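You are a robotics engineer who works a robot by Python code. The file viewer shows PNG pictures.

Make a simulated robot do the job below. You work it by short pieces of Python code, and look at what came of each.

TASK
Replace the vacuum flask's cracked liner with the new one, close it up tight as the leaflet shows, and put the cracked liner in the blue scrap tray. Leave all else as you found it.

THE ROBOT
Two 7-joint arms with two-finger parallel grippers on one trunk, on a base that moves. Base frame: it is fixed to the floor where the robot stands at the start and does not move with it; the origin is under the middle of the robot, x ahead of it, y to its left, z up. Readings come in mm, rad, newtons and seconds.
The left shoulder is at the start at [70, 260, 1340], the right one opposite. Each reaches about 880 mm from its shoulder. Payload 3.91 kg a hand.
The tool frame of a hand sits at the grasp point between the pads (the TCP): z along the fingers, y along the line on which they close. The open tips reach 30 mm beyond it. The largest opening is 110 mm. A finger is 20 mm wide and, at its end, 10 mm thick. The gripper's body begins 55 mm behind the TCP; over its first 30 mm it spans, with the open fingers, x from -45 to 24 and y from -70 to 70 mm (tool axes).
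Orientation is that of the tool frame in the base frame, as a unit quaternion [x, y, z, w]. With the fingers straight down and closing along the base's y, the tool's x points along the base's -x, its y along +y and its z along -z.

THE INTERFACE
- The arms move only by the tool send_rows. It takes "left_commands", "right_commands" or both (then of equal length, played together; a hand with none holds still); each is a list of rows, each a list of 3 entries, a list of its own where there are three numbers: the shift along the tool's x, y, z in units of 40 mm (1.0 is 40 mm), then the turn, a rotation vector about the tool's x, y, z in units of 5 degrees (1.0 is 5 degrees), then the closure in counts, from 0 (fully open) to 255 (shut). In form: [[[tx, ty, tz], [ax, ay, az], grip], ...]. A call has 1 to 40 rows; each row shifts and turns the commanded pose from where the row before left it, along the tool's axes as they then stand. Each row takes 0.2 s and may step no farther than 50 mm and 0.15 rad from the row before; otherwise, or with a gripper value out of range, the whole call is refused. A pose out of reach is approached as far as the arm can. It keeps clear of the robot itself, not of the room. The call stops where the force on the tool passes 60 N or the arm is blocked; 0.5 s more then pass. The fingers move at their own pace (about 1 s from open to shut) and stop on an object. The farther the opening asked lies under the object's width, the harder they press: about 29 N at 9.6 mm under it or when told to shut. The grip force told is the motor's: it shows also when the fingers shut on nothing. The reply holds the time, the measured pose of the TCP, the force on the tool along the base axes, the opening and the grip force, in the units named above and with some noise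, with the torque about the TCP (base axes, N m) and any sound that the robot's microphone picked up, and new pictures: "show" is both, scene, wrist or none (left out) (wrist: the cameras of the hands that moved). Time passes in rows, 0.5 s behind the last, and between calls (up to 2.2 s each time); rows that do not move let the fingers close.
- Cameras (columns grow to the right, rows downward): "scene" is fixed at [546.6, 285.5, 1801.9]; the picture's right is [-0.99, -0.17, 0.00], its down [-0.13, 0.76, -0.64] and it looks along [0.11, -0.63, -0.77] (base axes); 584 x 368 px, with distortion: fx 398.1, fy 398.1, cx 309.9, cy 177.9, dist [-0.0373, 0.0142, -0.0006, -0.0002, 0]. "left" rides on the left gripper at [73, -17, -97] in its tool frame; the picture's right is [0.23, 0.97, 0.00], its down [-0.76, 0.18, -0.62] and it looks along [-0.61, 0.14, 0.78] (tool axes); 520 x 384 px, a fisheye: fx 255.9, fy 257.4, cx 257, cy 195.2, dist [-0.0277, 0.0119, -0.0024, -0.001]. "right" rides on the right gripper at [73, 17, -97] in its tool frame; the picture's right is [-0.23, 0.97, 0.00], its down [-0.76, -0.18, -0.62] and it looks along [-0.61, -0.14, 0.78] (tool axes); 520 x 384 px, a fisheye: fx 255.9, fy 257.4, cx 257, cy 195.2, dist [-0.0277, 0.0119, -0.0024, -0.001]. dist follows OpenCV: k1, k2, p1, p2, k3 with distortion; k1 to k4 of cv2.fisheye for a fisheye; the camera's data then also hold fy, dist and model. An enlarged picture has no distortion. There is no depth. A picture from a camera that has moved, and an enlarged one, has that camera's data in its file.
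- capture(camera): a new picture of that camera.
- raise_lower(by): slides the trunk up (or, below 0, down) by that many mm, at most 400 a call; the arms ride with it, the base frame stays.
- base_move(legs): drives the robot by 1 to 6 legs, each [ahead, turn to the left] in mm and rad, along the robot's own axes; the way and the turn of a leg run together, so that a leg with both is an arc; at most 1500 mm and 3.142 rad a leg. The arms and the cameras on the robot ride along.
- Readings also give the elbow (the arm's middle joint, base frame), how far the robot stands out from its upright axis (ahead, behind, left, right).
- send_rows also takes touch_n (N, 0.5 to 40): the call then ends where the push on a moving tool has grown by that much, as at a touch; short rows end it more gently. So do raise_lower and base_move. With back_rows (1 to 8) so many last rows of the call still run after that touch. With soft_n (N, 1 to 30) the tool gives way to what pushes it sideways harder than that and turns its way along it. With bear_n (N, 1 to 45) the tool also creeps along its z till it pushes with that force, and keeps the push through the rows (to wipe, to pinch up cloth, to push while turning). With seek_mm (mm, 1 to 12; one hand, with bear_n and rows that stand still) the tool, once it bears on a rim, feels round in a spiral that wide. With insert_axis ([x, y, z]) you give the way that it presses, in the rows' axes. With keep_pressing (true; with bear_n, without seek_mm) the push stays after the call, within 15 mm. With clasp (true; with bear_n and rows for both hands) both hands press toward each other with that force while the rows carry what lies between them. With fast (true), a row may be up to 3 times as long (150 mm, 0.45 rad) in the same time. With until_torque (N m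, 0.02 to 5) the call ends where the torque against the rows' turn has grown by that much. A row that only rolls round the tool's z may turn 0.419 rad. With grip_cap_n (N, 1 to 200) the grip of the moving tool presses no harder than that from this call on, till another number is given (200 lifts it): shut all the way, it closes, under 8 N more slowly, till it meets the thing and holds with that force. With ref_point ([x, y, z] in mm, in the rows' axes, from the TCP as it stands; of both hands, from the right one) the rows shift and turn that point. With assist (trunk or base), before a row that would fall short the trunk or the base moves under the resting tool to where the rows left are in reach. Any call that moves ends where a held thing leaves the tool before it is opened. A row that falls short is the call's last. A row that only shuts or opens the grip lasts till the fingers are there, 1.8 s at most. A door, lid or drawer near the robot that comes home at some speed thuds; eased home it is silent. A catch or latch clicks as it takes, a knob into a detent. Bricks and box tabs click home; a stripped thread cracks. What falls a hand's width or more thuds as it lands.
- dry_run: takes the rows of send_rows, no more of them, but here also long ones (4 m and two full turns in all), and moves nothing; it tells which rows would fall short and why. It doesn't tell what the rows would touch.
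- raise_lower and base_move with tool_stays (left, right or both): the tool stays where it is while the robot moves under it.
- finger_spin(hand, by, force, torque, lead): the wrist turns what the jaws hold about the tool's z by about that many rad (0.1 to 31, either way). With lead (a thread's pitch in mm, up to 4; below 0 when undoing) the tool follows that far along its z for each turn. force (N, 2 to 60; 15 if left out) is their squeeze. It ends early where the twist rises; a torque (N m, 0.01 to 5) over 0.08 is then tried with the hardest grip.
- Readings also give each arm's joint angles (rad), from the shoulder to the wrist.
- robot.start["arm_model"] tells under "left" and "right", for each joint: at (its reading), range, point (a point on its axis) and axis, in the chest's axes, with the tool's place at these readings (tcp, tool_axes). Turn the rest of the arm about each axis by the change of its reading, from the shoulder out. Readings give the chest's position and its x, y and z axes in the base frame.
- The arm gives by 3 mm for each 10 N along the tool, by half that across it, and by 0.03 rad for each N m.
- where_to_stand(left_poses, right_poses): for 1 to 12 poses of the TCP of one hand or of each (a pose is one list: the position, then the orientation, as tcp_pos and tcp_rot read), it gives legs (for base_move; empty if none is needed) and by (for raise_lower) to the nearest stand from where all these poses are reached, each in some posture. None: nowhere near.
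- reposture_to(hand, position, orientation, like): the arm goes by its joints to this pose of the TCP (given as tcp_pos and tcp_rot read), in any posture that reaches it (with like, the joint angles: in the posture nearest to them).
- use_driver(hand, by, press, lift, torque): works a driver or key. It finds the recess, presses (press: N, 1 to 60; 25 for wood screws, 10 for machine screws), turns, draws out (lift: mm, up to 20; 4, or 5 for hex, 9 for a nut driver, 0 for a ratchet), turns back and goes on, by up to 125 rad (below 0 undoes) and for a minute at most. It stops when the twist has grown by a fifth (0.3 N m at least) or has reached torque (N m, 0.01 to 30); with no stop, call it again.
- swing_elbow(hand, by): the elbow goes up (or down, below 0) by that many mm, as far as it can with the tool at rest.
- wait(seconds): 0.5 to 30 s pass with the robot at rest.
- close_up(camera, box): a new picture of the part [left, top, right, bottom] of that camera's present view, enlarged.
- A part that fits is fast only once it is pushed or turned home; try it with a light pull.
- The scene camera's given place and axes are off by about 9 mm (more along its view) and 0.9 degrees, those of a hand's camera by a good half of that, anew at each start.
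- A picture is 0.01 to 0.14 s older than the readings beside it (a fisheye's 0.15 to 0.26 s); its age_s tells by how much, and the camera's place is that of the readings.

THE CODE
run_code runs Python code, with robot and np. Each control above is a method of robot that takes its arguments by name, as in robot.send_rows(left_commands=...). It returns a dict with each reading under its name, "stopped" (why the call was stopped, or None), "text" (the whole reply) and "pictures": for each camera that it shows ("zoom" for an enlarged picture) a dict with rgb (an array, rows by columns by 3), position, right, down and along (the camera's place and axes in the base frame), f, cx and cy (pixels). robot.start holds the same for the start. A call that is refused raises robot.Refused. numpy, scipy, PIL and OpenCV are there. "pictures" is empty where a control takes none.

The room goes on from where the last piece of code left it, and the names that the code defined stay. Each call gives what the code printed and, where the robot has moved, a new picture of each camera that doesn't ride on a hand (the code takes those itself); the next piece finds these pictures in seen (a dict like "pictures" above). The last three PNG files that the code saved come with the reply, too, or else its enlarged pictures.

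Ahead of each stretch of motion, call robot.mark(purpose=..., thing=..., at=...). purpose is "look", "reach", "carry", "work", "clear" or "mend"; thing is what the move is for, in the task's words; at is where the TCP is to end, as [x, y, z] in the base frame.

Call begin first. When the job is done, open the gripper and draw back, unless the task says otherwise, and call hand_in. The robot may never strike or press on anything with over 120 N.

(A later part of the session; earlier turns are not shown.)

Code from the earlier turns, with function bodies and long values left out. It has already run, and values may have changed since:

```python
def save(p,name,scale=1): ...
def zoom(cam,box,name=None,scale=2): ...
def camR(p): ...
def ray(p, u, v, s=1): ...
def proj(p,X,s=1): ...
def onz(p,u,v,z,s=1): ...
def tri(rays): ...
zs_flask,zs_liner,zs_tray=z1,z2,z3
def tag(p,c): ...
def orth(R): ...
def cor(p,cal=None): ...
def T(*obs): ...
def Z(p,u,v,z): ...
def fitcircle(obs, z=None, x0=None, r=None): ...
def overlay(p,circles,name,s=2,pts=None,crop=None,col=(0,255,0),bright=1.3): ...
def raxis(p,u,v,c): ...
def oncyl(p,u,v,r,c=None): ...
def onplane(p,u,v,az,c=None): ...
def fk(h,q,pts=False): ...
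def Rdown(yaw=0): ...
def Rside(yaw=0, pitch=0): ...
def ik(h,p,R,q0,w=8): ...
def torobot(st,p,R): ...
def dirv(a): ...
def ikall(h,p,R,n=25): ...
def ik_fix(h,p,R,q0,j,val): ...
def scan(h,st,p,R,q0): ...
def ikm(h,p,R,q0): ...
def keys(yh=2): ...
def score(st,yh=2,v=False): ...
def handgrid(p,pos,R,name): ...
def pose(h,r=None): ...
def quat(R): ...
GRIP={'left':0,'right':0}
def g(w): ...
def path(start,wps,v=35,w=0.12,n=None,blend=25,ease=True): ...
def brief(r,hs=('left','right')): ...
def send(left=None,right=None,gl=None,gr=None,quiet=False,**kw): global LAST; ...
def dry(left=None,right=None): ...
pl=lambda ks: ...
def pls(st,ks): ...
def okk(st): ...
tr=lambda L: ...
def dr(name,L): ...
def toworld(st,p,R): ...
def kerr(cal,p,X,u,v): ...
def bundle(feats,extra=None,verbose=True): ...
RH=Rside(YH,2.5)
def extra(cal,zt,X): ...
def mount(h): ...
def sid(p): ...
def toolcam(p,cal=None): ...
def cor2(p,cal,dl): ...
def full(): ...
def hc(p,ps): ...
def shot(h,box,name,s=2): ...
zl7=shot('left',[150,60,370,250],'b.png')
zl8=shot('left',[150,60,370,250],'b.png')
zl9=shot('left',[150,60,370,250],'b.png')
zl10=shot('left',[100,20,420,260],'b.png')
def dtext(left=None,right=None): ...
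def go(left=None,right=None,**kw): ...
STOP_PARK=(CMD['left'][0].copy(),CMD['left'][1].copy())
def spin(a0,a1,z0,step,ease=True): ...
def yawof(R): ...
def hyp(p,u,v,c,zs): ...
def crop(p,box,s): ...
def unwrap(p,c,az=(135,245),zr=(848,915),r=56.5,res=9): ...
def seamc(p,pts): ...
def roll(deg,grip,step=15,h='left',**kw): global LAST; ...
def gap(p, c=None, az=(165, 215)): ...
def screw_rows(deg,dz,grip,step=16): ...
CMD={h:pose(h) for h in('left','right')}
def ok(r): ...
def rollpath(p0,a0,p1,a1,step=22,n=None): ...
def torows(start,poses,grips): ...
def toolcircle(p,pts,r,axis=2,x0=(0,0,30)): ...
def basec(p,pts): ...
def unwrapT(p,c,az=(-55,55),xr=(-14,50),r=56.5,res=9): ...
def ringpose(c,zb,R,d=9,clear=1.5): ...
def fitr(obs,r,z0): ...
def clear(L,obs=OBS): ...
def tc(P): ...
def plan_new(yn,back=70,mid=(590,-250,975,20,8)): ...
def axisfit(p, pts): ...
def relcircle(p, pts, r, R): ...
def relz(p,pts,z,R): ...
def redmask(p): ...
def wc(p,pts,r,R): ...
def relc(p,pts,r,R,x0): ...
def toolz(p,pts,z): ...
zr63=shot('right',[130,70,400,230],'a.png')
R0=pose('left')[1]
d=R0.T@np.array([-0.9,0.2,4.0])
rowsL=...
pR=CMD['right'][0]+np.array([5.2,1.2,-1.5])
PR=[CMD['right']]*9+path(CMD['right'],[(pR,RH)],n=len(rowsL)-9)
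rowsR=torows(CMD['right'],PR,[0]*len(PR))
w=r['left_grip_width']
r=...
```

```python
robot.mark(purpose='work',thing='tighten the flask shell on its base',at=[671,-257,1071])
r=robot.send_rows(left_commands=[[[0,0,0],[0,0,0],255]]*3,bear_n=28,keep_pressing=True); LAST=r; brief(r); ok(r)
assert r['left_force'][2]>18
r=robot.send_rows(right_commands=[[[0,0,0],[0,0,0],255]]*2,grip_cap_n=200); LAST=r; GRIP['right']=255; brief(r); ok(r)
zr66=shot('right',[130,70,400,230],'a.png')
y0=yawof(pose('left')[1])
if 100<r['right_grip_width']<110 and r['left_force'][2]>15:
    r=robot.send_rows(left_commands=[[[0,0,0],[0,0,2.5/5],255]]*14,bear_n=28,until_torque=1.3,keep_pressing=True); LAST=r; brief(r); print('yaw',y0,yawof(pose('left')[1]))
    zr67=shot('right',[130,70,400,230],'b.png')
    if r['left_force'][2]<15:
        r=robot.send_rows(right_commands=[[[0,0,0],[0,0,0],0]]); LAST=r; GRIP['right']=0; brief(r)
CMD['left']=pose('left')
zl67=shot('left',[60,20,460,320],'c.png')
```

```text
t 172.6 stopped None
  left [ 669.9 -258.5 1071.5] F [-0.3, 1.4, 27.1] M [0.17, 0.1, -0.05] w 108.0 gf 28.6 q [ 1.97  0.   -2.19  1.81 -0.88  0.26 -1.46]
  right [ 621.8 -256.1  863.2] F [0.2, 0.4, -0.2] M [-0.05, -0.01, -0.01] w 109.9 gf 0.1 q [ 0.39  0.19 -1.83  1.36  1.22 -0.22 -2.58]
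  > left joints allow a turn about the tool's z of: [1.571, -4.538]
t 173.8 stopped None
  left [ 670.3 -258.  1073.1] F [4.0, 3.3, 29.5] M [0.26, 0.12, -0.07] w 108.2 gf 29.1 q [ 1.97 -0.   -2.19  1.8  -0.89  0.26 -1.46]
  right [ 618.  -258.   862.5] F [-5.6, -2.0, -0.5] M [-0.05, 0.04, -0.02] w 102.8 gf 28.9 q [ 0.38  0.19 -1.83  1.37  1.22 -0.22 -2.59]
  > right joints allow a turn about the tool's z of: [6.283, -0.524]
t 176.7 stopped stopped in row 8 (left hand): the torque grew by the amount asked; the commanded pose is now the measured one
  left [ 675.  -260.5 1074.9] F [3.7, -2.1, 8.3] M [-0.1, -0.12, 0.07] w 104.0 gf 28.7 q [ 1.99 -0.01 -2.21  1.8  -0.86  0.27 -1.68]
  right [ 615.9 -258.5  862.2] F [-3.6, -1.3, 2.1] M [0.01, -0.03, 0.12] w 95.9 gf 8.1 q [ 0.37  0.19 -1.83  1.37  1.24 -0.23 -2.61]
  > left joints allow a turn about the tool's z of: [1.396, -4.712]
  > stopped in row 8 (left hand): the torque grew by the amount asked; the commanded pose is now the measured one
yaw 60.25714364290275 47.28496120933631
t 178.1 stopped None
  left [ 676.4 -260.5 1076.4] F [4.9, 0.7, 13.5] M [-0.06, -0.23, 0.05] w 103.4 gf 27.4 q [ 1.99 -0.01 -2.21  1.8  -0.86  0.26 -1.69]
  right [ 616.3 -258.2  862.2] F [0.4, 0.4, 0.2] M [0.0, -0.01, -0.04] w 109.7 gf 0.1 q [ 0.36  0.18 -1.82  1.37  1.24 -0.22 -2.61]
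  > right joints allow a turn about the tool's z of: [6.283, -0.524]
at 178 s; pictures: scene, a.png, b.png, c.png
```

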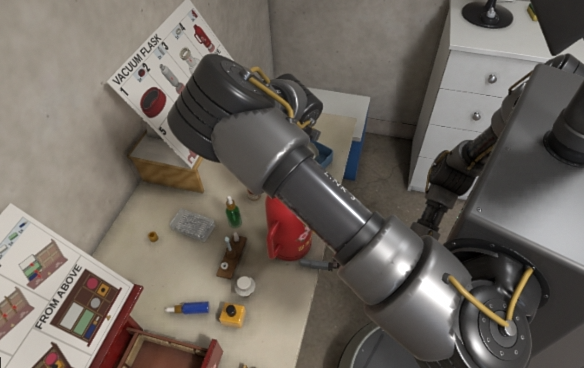

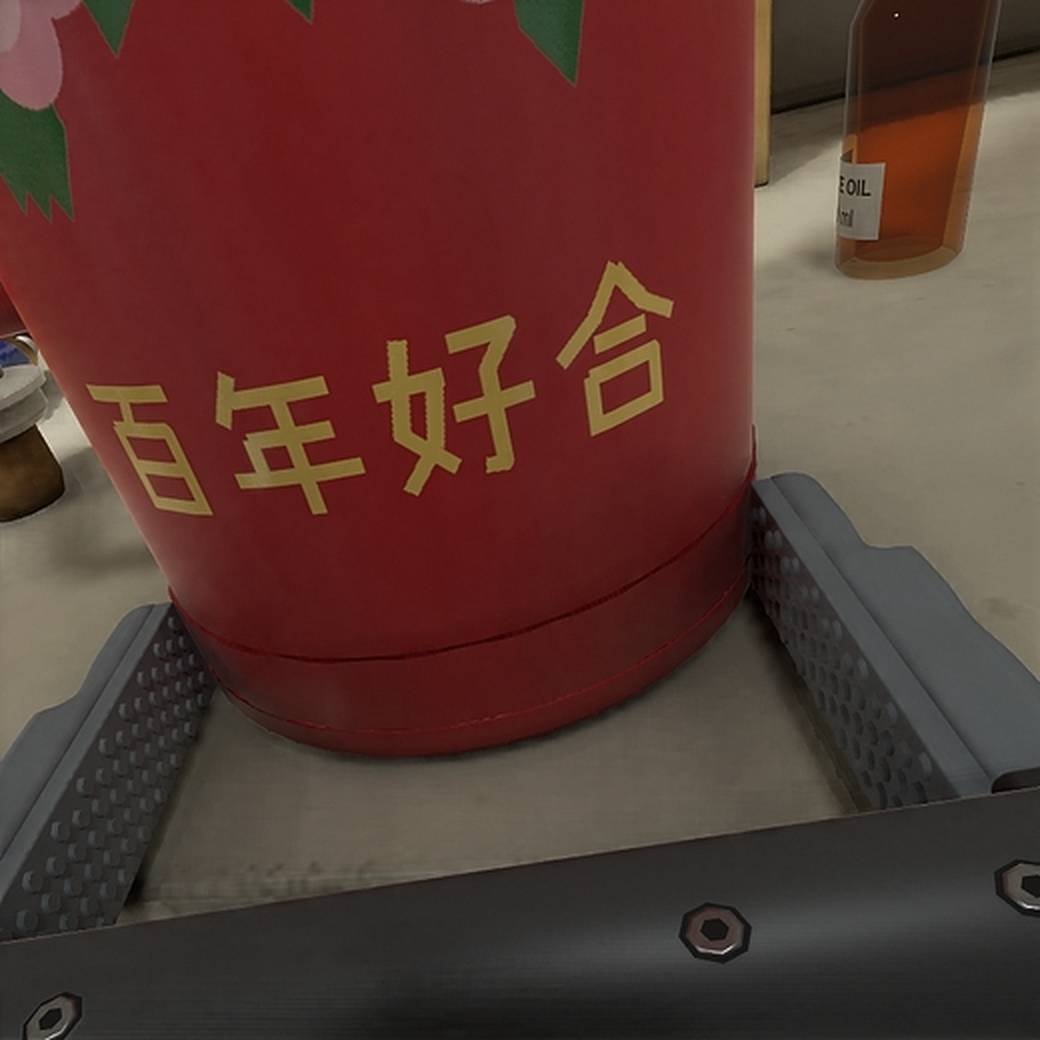

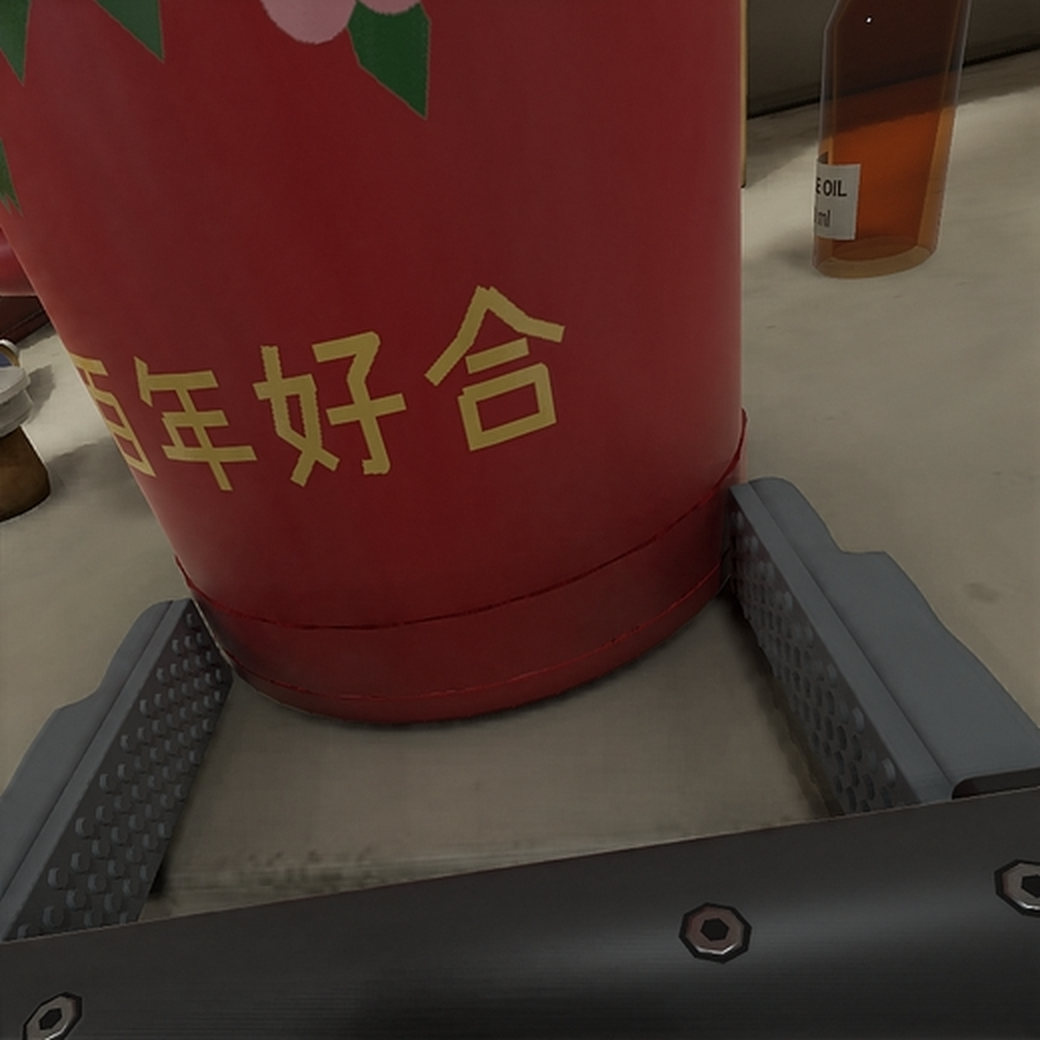

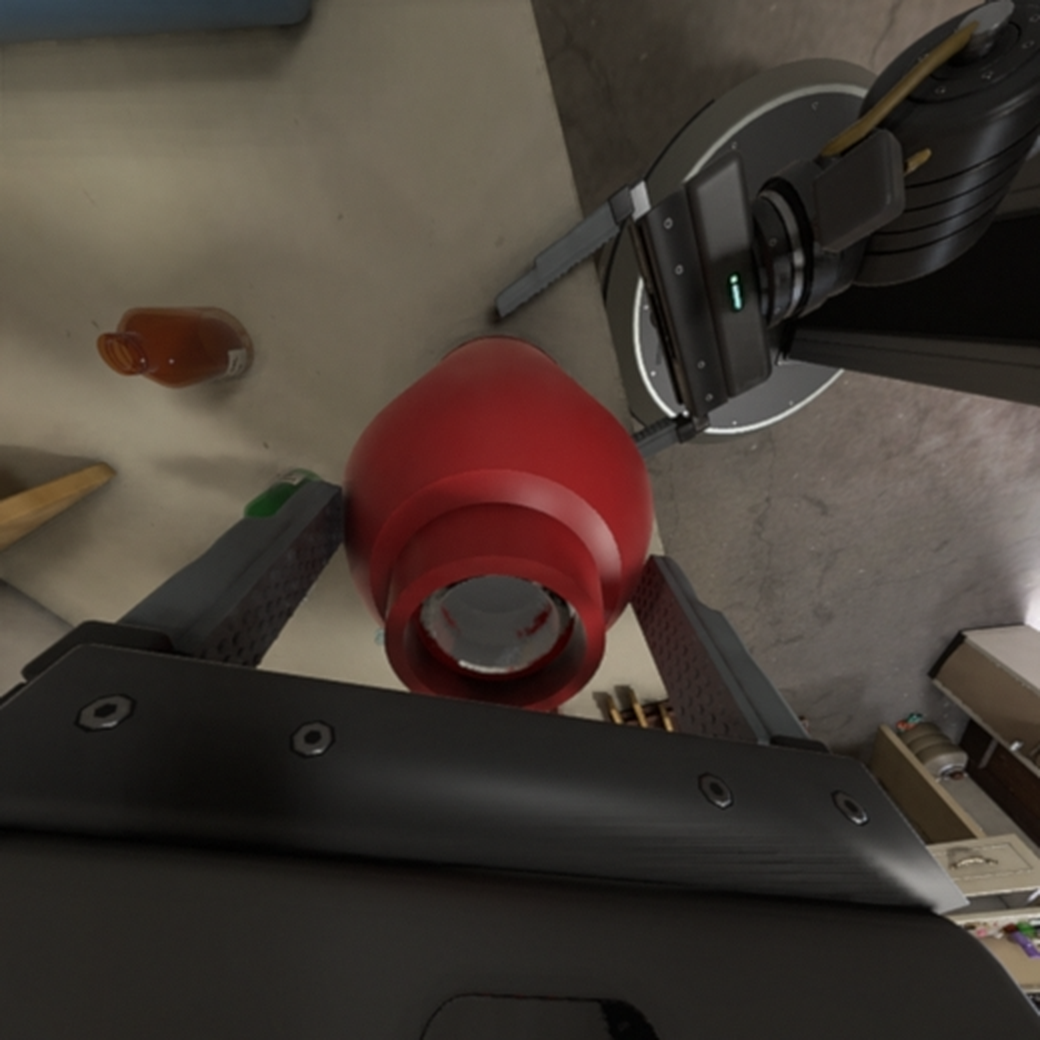

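```python
zl68=shot('left',[185,160,315,260],'a.png')
zr68=shot('right',[130,70,400,230],'b.png')
zs68=shot('scene',[215,205,325,305],'c.png')
print(pose('left'),pose('right'))
```

```text
(array([ 676.4, -260.5, 1076.4]), array([[-0.68, -0.73,  0.01],
       [-0.73,  0.68, -0.01],
       [ 0.  , -0.01, -1.  ]])) (array([ 616.3, -258.2,  862.2]), array([[ 0.05,  0.01,  1.  ],
       [ 0.  , -1.  ,  0.01],
       [ 1.  ,  0.  , -0.05]]))
at 178 s; pictures: a.png, b.png, c.png
```

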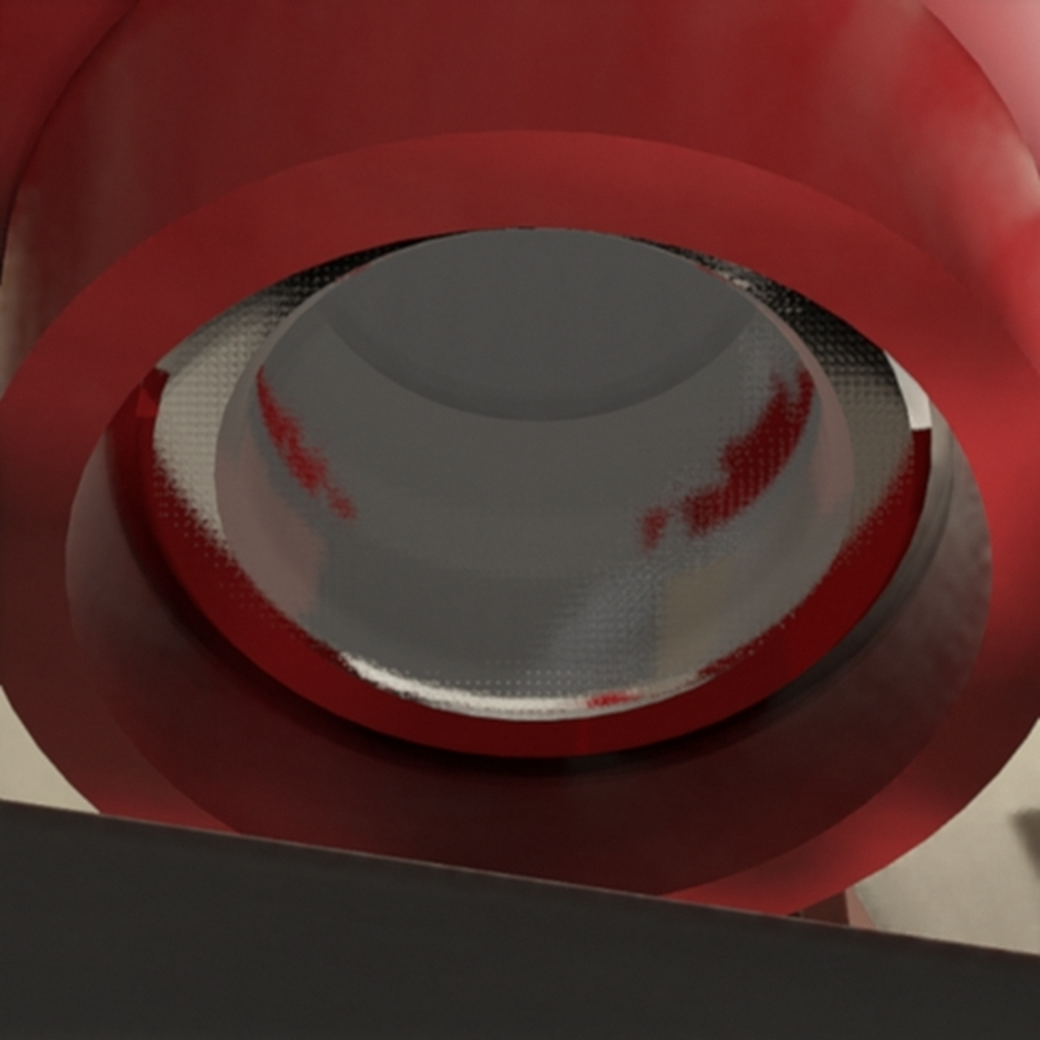

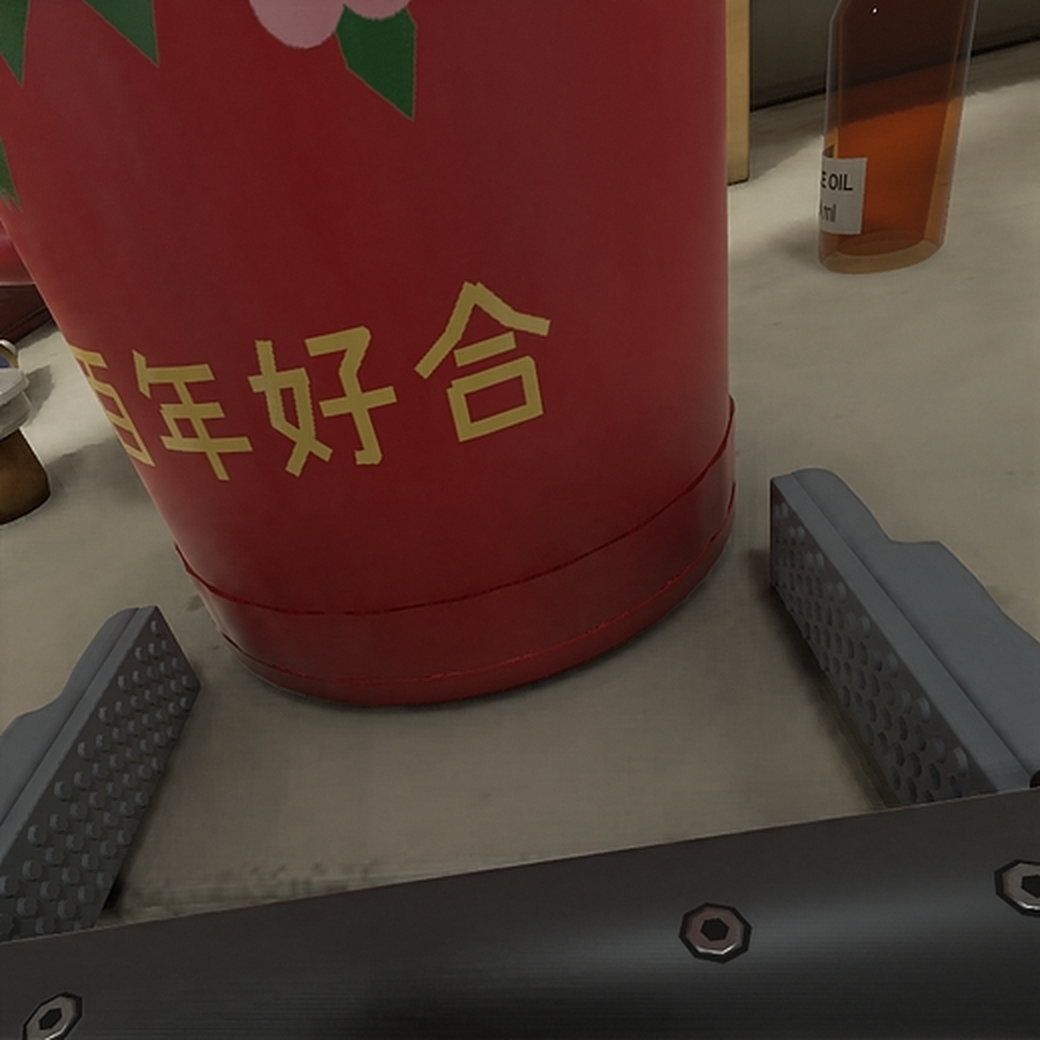

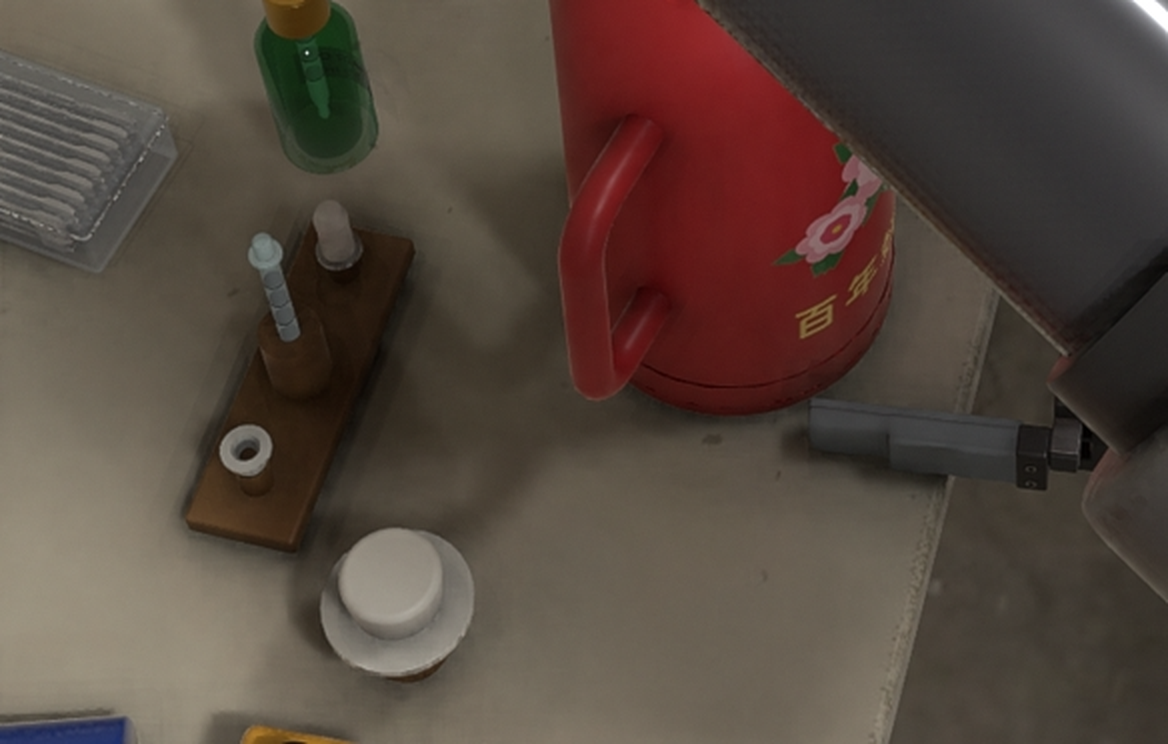

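```python
pts=[(0,405),(150,240),(300,168),(520,130),(750,168),(900,240),(1038,370),(1038,718),(900,860),(0,690),(100,812)]
x,e=toolcircle(zl68,pts,27.25,x0=(0,0,-15)); P,R=pose('left'); print(x,e,P+R@x)
xb,e=basec(zr68,[(250,672),(320,700),(400,707),(500,695),(600,658),(680,605)]); Pr,Rr=pose('right'); print(xb,e,Pr+Rr@xb)
# handle direction from the scene picture: outer bar at radius ~99
for (u,v) in [(583,250),(592,375)]:
    o,dd=ray(cor(zs68),u,v,2); c=np.array([679,-260.])
    a=dd[:2]@dd[:2]; b=2*(o[:2]-c)@dd[:2]; cc=(o[:2]-c)@(o[:2]-c)-99**2; t=(-b-np.sqrt(b*b-4*a*cc))/(2*a); Q=o+t*dd
    print(Q,np.degrees(np.arctan2(*(Q[:2]-c)[::-1])))
print(Z(zs68,391,577,906), STOP_PARK)
save(zs_flask['rgb'],'a.png') if False else None
from PIL import Image
Image.fromarray(zs_flask['rgb']).save('a.png'); Image.fromarray(zl7['rgb']).save('b.png')
```

```text
[ -2.27   0.21 -18.47] 0.35 [ 677.65 -258.56 1094.87]
[-11.68  -1.57  69.92] 0.51 [ 685.59 -255.88  847.36]
[ 705.38 -164.58 1013.84] 74.54612345179721
[ 708.78 -165.58  934.09] 72.49506891596455
[ 761.38 -100.13  906.  ] (array([763.2, -99.2, 920.7]), array([[-1.  ,  0.08,  0.  ],
       [ 0.08,  1.  , -0.  ],
       [-0.  , -0.  , -1.  ]]))
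at 178 s; pictures: a.png, b.png
```

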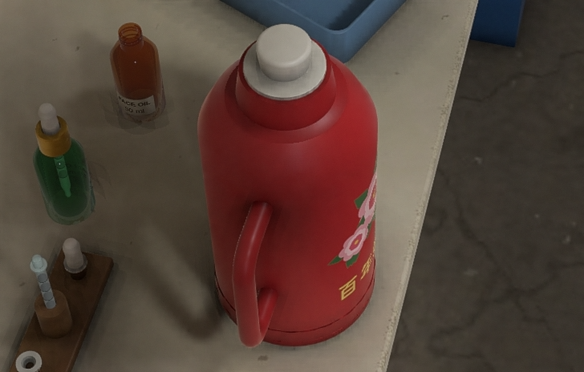

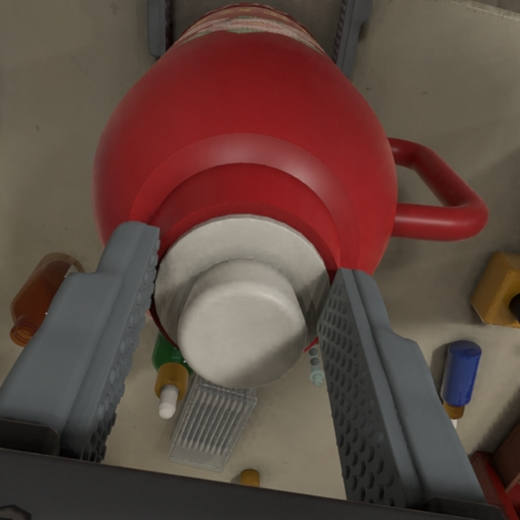

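```python
Pl,Rl=pose('left'); CMD['left']=(np.array([675.5,-260.5,1072.5]),Rl); CMD['right']=pose('right')
Ry=Rdown(47.3)
robot.mark(purpose='clear',thing='flask (set upright and let go)',at=[684,-256,1140])
PL=[(np.array([678,-259.3,1072.8]),Rl),(np.array([681.5,-257.5,1073.5]),Ry),(np.array([684,-256.2,1074.5]),Ry),(np.array([684,-256.2,1075]),Ry)]
r=ok(go(left=PL,gl=255))
zr69=shot('right',[130,70,400,230],'a.png')
zl69=shot('left',[60,20,460,320],'b.png')
```

```text
t 179.2 stopped None
  left [ 680.6 -257.2 1075.7] F [-2.0, -2.1, 4.6] M [-0.18, -0.01, -0.03] w 103.3 gf 26.4 q [ 1.98  0.01 -2.22  1.79 -0.85  0.28 -1.71]
  > left joints allow a turn about the tool's z of: [1.396, -4.887]
at 179 s; pictures: scene, a.png, b.png
```

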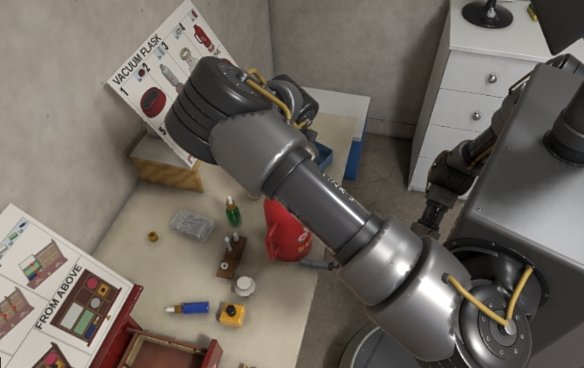

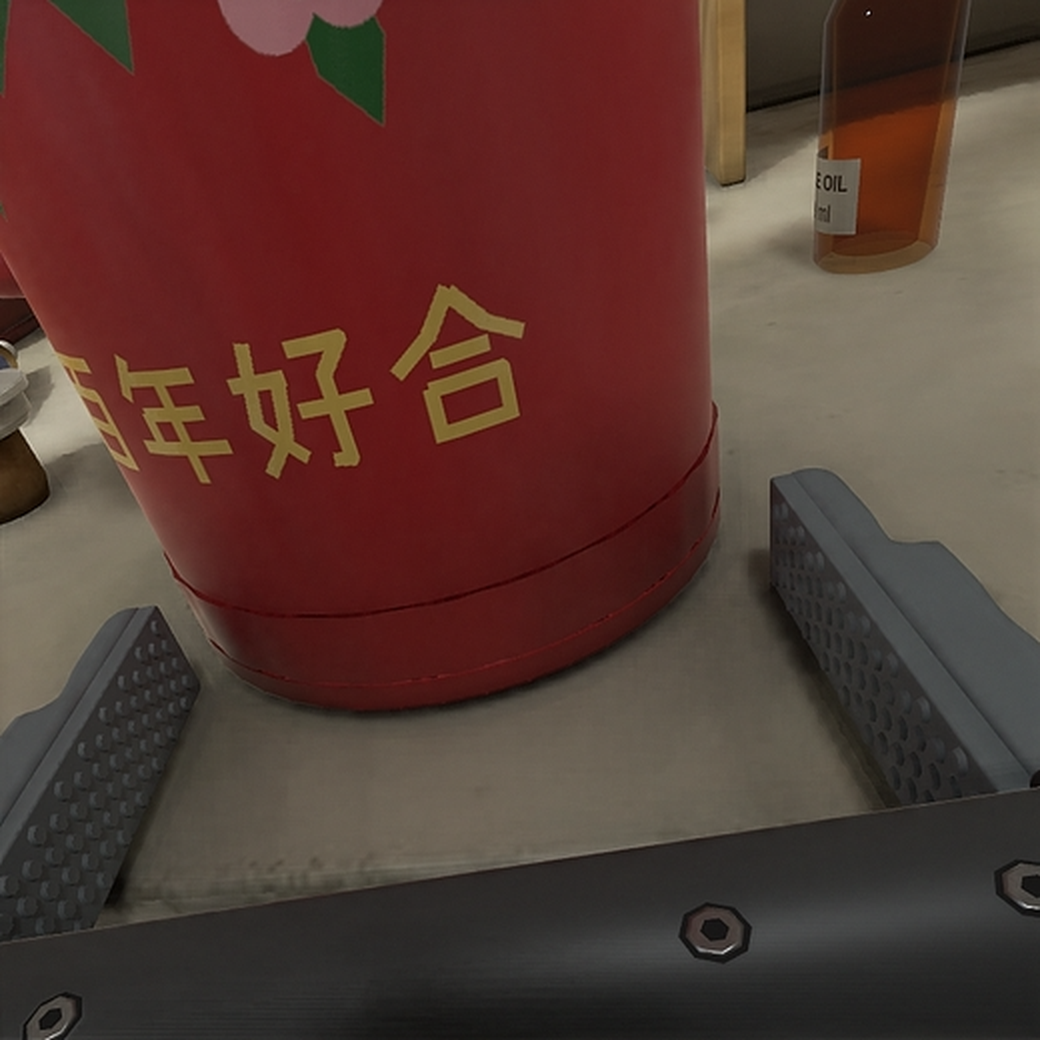

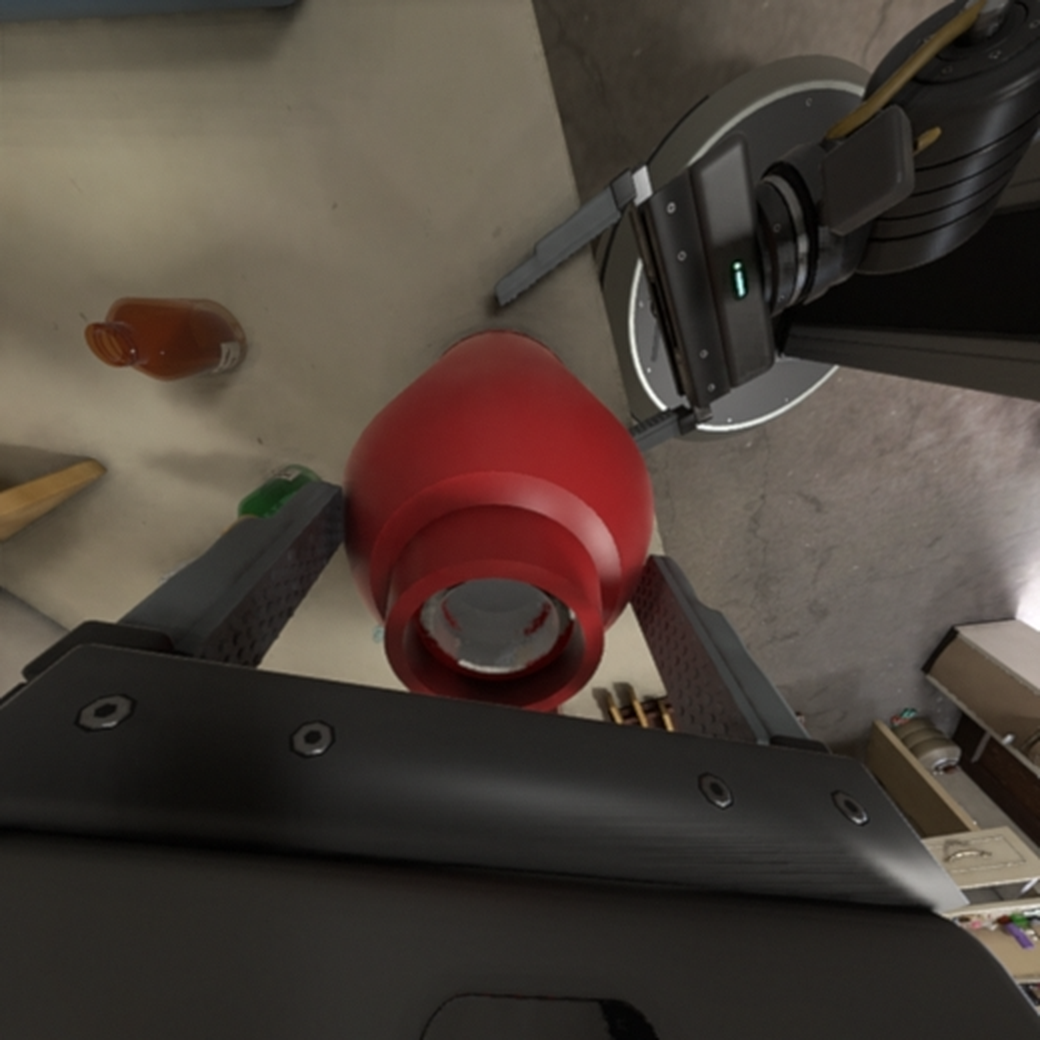

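```python
CMD['left']=(np.array([681.8,-256.9,1074.5]),Ry)
SP=STOP_PARK[0]; RPK=Rdown(-5)
s0=(CMD['left'][0]+[0,0,2],Ry)
PL=[s0,(s0[0]+[0,0,3],Ry)]+path((s0[0]+[0,0,3],Ry),[(np.array([682,-256,1150.]),Rdown(42)),(np.array([SP[0],SP[1],1130.]),Rdown(0)),(SP+[0,0,45],RPK)],v=35,blend=40)
n=len(PL); GL=[0]*7+[g(45)]*(n-7)
PR=path(CMD['right'],[(np.array([555,-261,875.]),RH),(np.array([530,-270,1060.]),RH)],n=n-2,blend=40)
for p,R in PL: print(np.round(p),round(yawof(R)))
print(dtext(PL,PR+[PR[-1]]*2))
```

```text
[ 682. -257. 1076.] 47
[ 682. -257. 1080.] 47
[ 682. -257. 1090.] 47
[ 682. -256. 1114.] 45
[ 685. -250. 1140.] 42
[ 695. -232. 1147.] 36
[ 708. -206. 1144.] 29
[ 721. -181. 1140.] 22
[ 734. -156. 1137.] 15
[ 747. -131. 1134.] 8
[ 758. -110. 1125.] 2
[ 763. -100. 1103.] -1
[ 763.  -99. 1069.] -2
[ 763.  -99. 1035.] -3
[ 763.  -99. 1000.] -4
[763. -99. 976.] -5
[763. -99. 966.] -5
right hand would fall short: row 9, 10, 11, 12, 13, 14 (row 9: joint 5, 7 at its end (1 is at the shoulder); short by 10.0 mm and 0.0 rad; another posture of the arm reaches the last pose; with assist the robot looks for a place from which the rows are in reach)
at 179 s; pictures: scene
```

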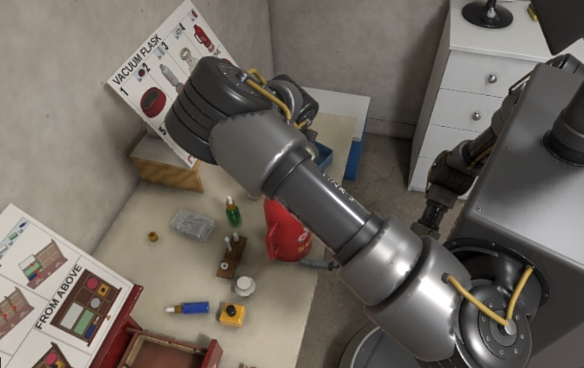

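```python
for tgt,Rr_ in [((530,-270,1060),Rside(2,15)),((540,-300,1060),Rside(15,15)),((550,-330,1060),Rside(28,10)),((540,-270,1000),Rside(2,-8)),((560,-360,1080),Rside(40,20)),((540,-270,1080),Rside(2,25))]:
    PRc=path(CMD['right'],[(np.array([555,-263,878.]),RH),(np.array(tgt,float),Rr_)],n=n-2,blend=40)
    print(tgt,dtext(PL,PRc+[PRc[-1]]*2)[:160])
```

```text
(530, -270, 1060) right hand would fall short: row 8, 9, 10, 11, 12, 13, 14, 15 (row 8: joint 5, 7 at its end (1 is at the shoulder); short by 4.0 mm and 0.0 rad; another posture
(540, -300, 1060) right hand would fall short: row 11, 12, 13, 15 (row 11: joint 5, 7 at its end (1 is at the shoulder); short by 21.0 mm and 0.035 rad; another posture of the ar
(550, -330, 1060) every row is in reach
(540, -270, 1000) right hand would fall short: row 14 (row 14: joint 5, 7 at its end (1 is at the shoulder); short by 12.0 mm and 0.017 rad; another posture of the arm reaches th
(560, -360, 1080) every row is in reach
(540, -270, 1080) right hand would fall short: row 8, 9, 10, 11, 12, 13, 14, 15 (row 8: joint 5, 7 at its end (1 is at the shoulder); short by 19.0 mm and 0.035 rad; the last pos
at 179 s; pictures: scene
```

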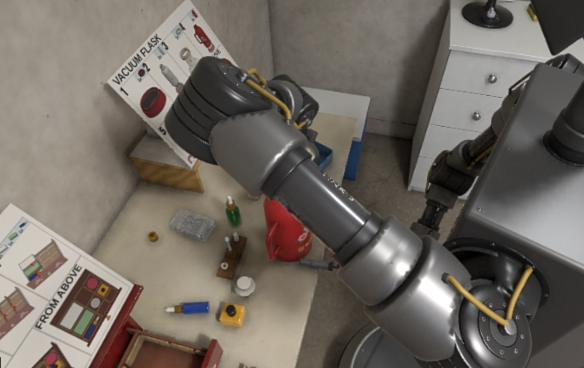

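```python
for pt in (3,6,10):
    PR=path(CMD['right'],[(np.array([555,-263,878.]),RH),(np.array([550,-330,1060.]),Rside(28,pt))],n=n-2,blend=40); PR=PR+[PR[-1]]*2
    if 'every row' in dtext(PL,PR): break
print(pt)
robot.mark(purpose='reach',thing='stopper',at=[763,-99,921])
r=ok(go(left=PL,right=PR,gl=GL,gr=0))
zl70=shot('left',[150,60,370,250],'a.png')
zr70=shot('right',[130,0,400,200],'b.png')
```

```text
3
t 183.1 stopped None
  left [761.6 -97.7 964.3] F [-0.4, -0.5, -0.3] M [0.03, 0.02, -0.01] w 44.8 gf 0.1 q [ 1.76  0.4  -2.35  1.83 -0.85  0.02 -3.01]
  right [ 553.5 -329.7 1059.2] F [0.4, -0.1, 0.6] M [-0.02, 0.0, 0.01] w 109.7 gf 0.1 q [ 0.81  0.79 -1.96  2.29  0.81 -0.29 -2.63]
  > left joints allow a turn about the tool's z of: [0.0, -6.109]
  > right joints allow a turn about the tool's z of: [5.585, -0.349]
at 183 s; pictures: scene, a.png, b.png
```

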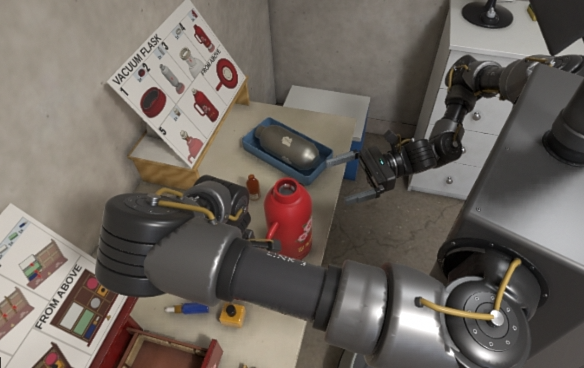

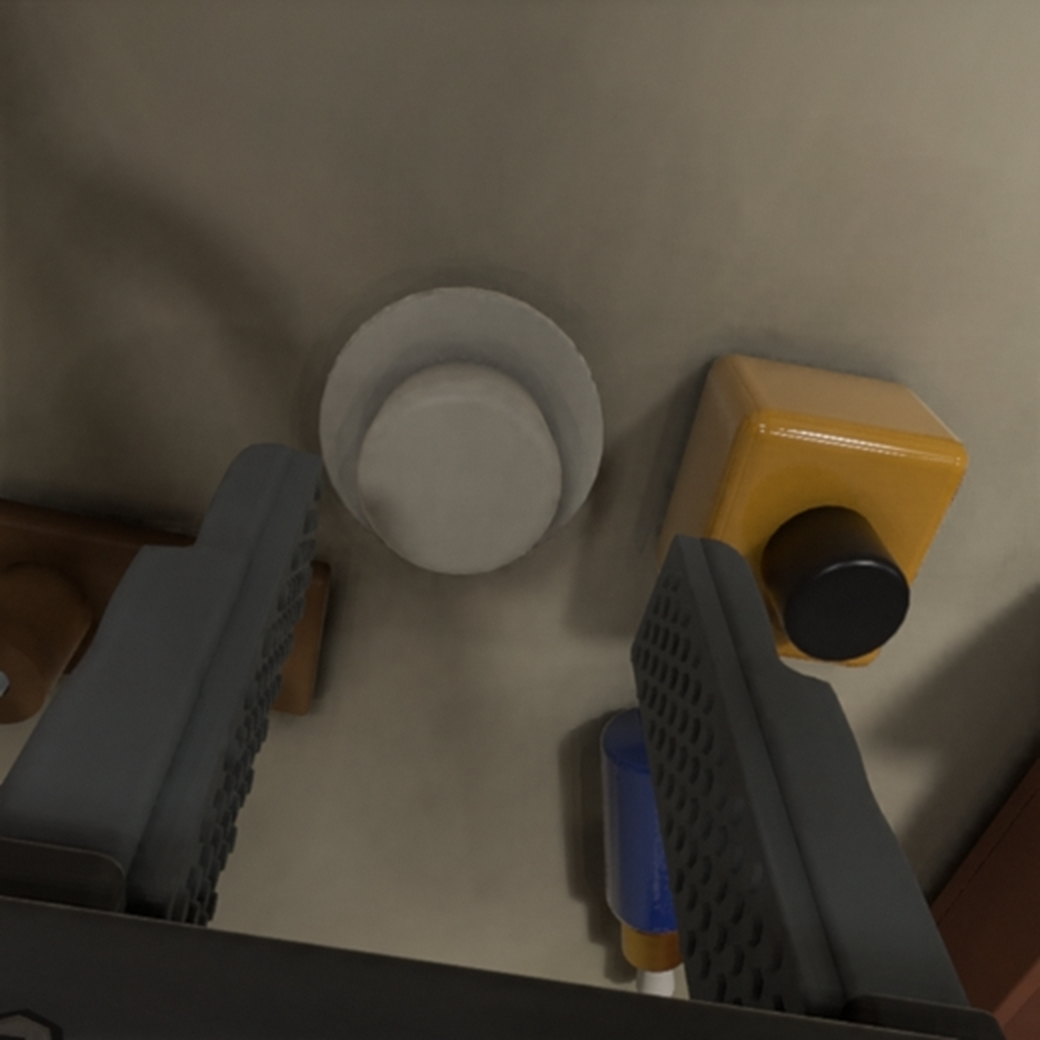

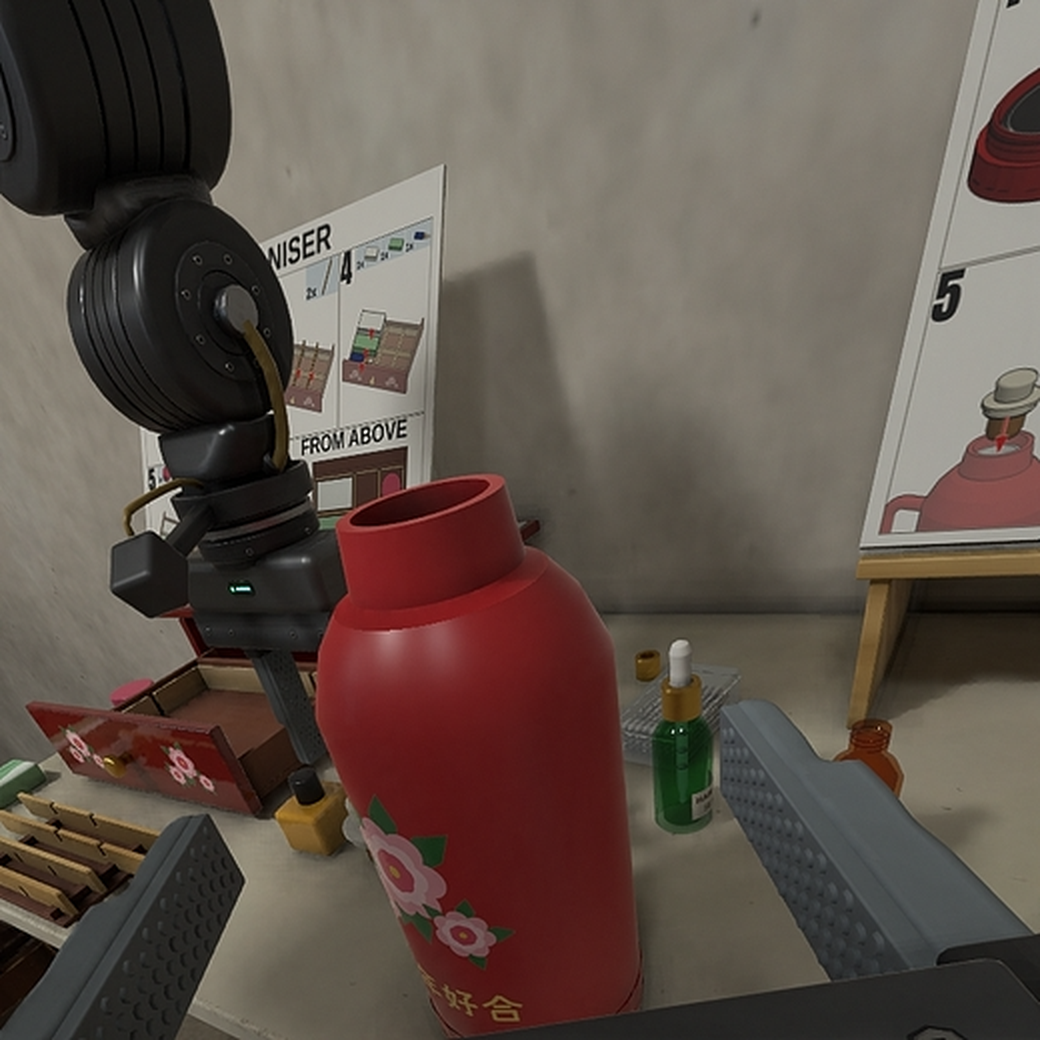

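```python
fl=[(320,420),(360,328),(460,287),(560,330),(603,425),(575,512),(345,505)]
kn=[(358,480),(380,540),(460,574),(535,543),(562,475)]
for r_ in (23.5,24,24.5,25): print(r_,toolcircle(zl70,fl,r_,x0=(0,0,75)))
for r_ in (15.5,16): print(r_,toolcircle(zl70,kn,r_,x0=(0,0,60)))
print(pose('left'),yawof(pose('left')[1]),CMD['left'][0])
Image.fromarray(zl8['rgb']).save('a.png'); Image.fromarray(zl9['rgb']).save('b.png'); Image.fromarray(zl10['rgb']).save('c.png')
```

```text
23.5 (array([-1.9 , -4.75, 72.46]), 0.27)
24 (array([-3.31, -4.57, 75.85]), 0.28)
24.5 (array([-4.72, -4.4 , 79.24]), 0.28)
25 (array([-6.12, -4.23, 82.62]), 0.29)
15.5 (array([-1.9 , -4.49, 54.94]), 0.28)
16 (array([-4.04, -4.22, 59.51]), 0.29)
(array([761.6, -97.7, 964.3]), array([[-1.  ,  0.09, -0.02],
       [ 0.09,  1.  ,  0.01],
       [ 0.02,  0.01, -1.  ]])) -4.934188983029916 [763.2 -99.2 965.7]
at 183 s; pictures: a.png, b.png, c.png
```

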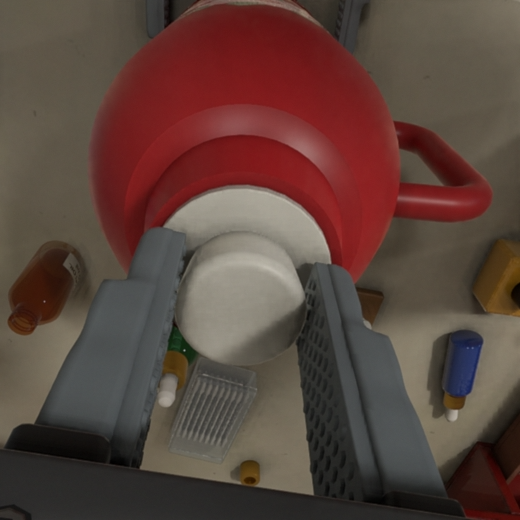

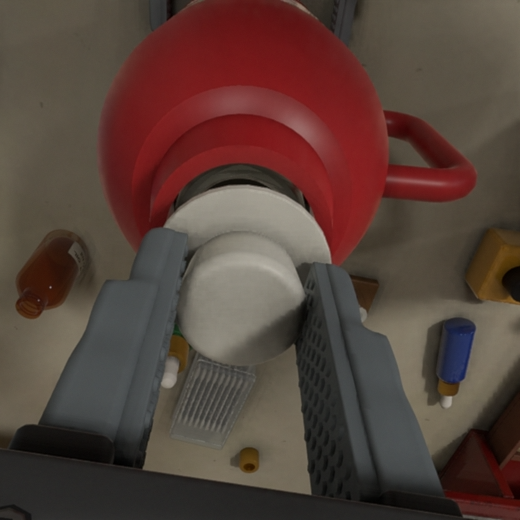

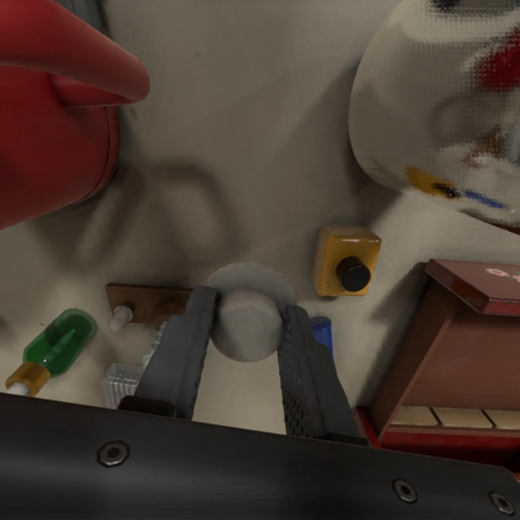

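```python
CMD['left']=pose('left'); print(np.round(CMD['left'][1][:,2],4))
RG=Rdown(-4); pg=np.array([762.6,-101.6,920.5])
PL=path(CMD['left'],[(pg+[0,0,22],RG),(pg,RG)],v=14,blend=8)
r=ok(go(left=PL,gl=g(45)))
zl71=shot('left',[150,60,370,250],'a.png')
```

```text
[-0.02  0.01 -1.  ]
t 184.8 stopped None
  left [ 763.7 -100.9  921.5] F [-0.6, 0.0, 0.1] M [-0.02, 0.01, 0.03] w 44.8 gf 0.0 q [ 1.68  0.36 -2.41  1.76 -0.76 -0.04 -3.02]
  > left joints allow a turn about the tool's z of: [0.0, -6.283]
at 185 s; pictures: scene, a.png
```

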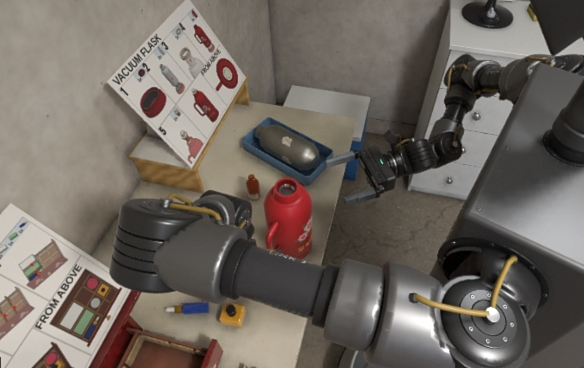

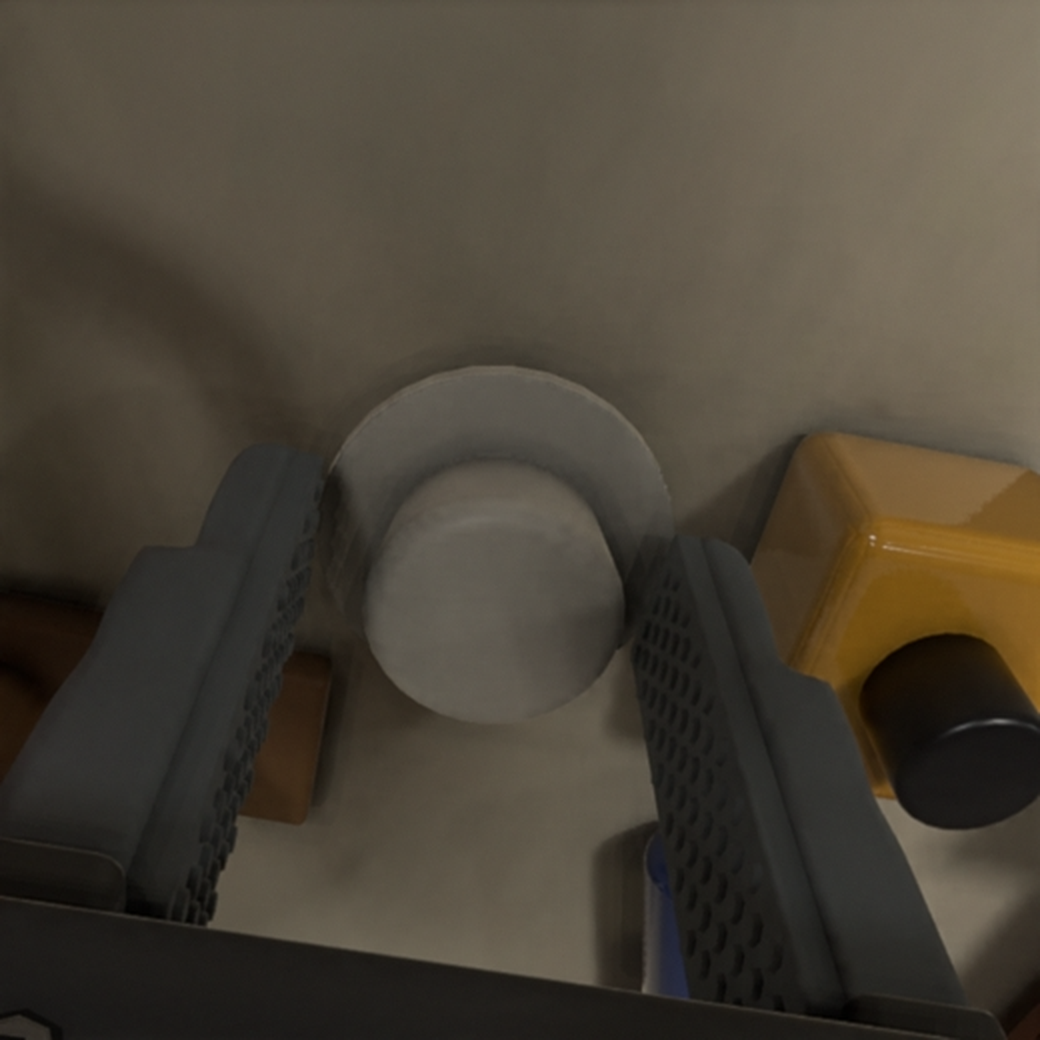

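```python
xb,e=basec(zr69,[(240,678),(310,705),(390,712),(490,700),(590,662),(670,608)]); print(xb,e,Pr+Rr@xb)
pg2=pg+[0.1,1.2,0]
r=ok(go(left=[(pg2,RG),(pg2,RG)],gl=255))
assert 29<r['left_grip_width']<34
AX=np.array([683.,-255.])
robot.mark(purpose='carry',thing='stopper into the flask neck',at=[683,-255,1130])
PL=path(CMD['left'],[(np.array([pg2[0],pg2[1],1195.]),Rdown(0)),(np.array([*AX,1198.]),Rdown(0)),(np.array([*AX,1174.]),Rdown(0))],v=35,blend=45)
for p,R in PL: print(np.round(p),end=' ')
r=ok(go(left=PL,gl=255))
zl72=shot('left',[150,60,370,250],'a.png')
zr72=shot('right',[190,20,310,130],'b.png')
```

```text
[-11.81  -3.88  69.22] 0.62 [ 684.87 -253.58  847.26]
t 185.6 stopped None
  left [ 764.4 -101.1  920.9] F [0.7, 0.0, 0.8] M [0.01, 0.01, 0.0] w 31.5 gf 29.1 q [ 1.7   0.36 -2.43  1.77 -0.74 -0.03 -3.01]
  > left joints allow a turn about the tool's z of: [0.0, -6.283]
[ 763. -100.  931.] [ 763. -100.  954.] [ 763. -100.  988.] [ 763. -100. 1022.] [ 763. -100. 1055.] [ 763. -100. 1089.] [ 763. -100. 1123.] [ 763. -101. 1156.] [ 759. -108. 1182.] [ 749. -128. 1194.] [ 734. -156. 1196.] [ 718. -186. 1197.] [ 703. -216. 1197.] [ 688. -246. 1198.] [ 683. -255. 1184.] [ 683. -255. 1174.] t 189.3 stopped None
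  left [ 682.6 -253.8 1175.5] F [-0.3, -0.6, 0.9] M [-0.02, -0.01, 0.02] w 31.5 gf 29.5 q [ 2.12  0.09 -2.01  1.81 -1.07  0.43 -2.57]
  > left joints allow a turn about the tool's z of: [0.524, -5.585]
at 189 s; pictures: scene, a.png, b.png
```

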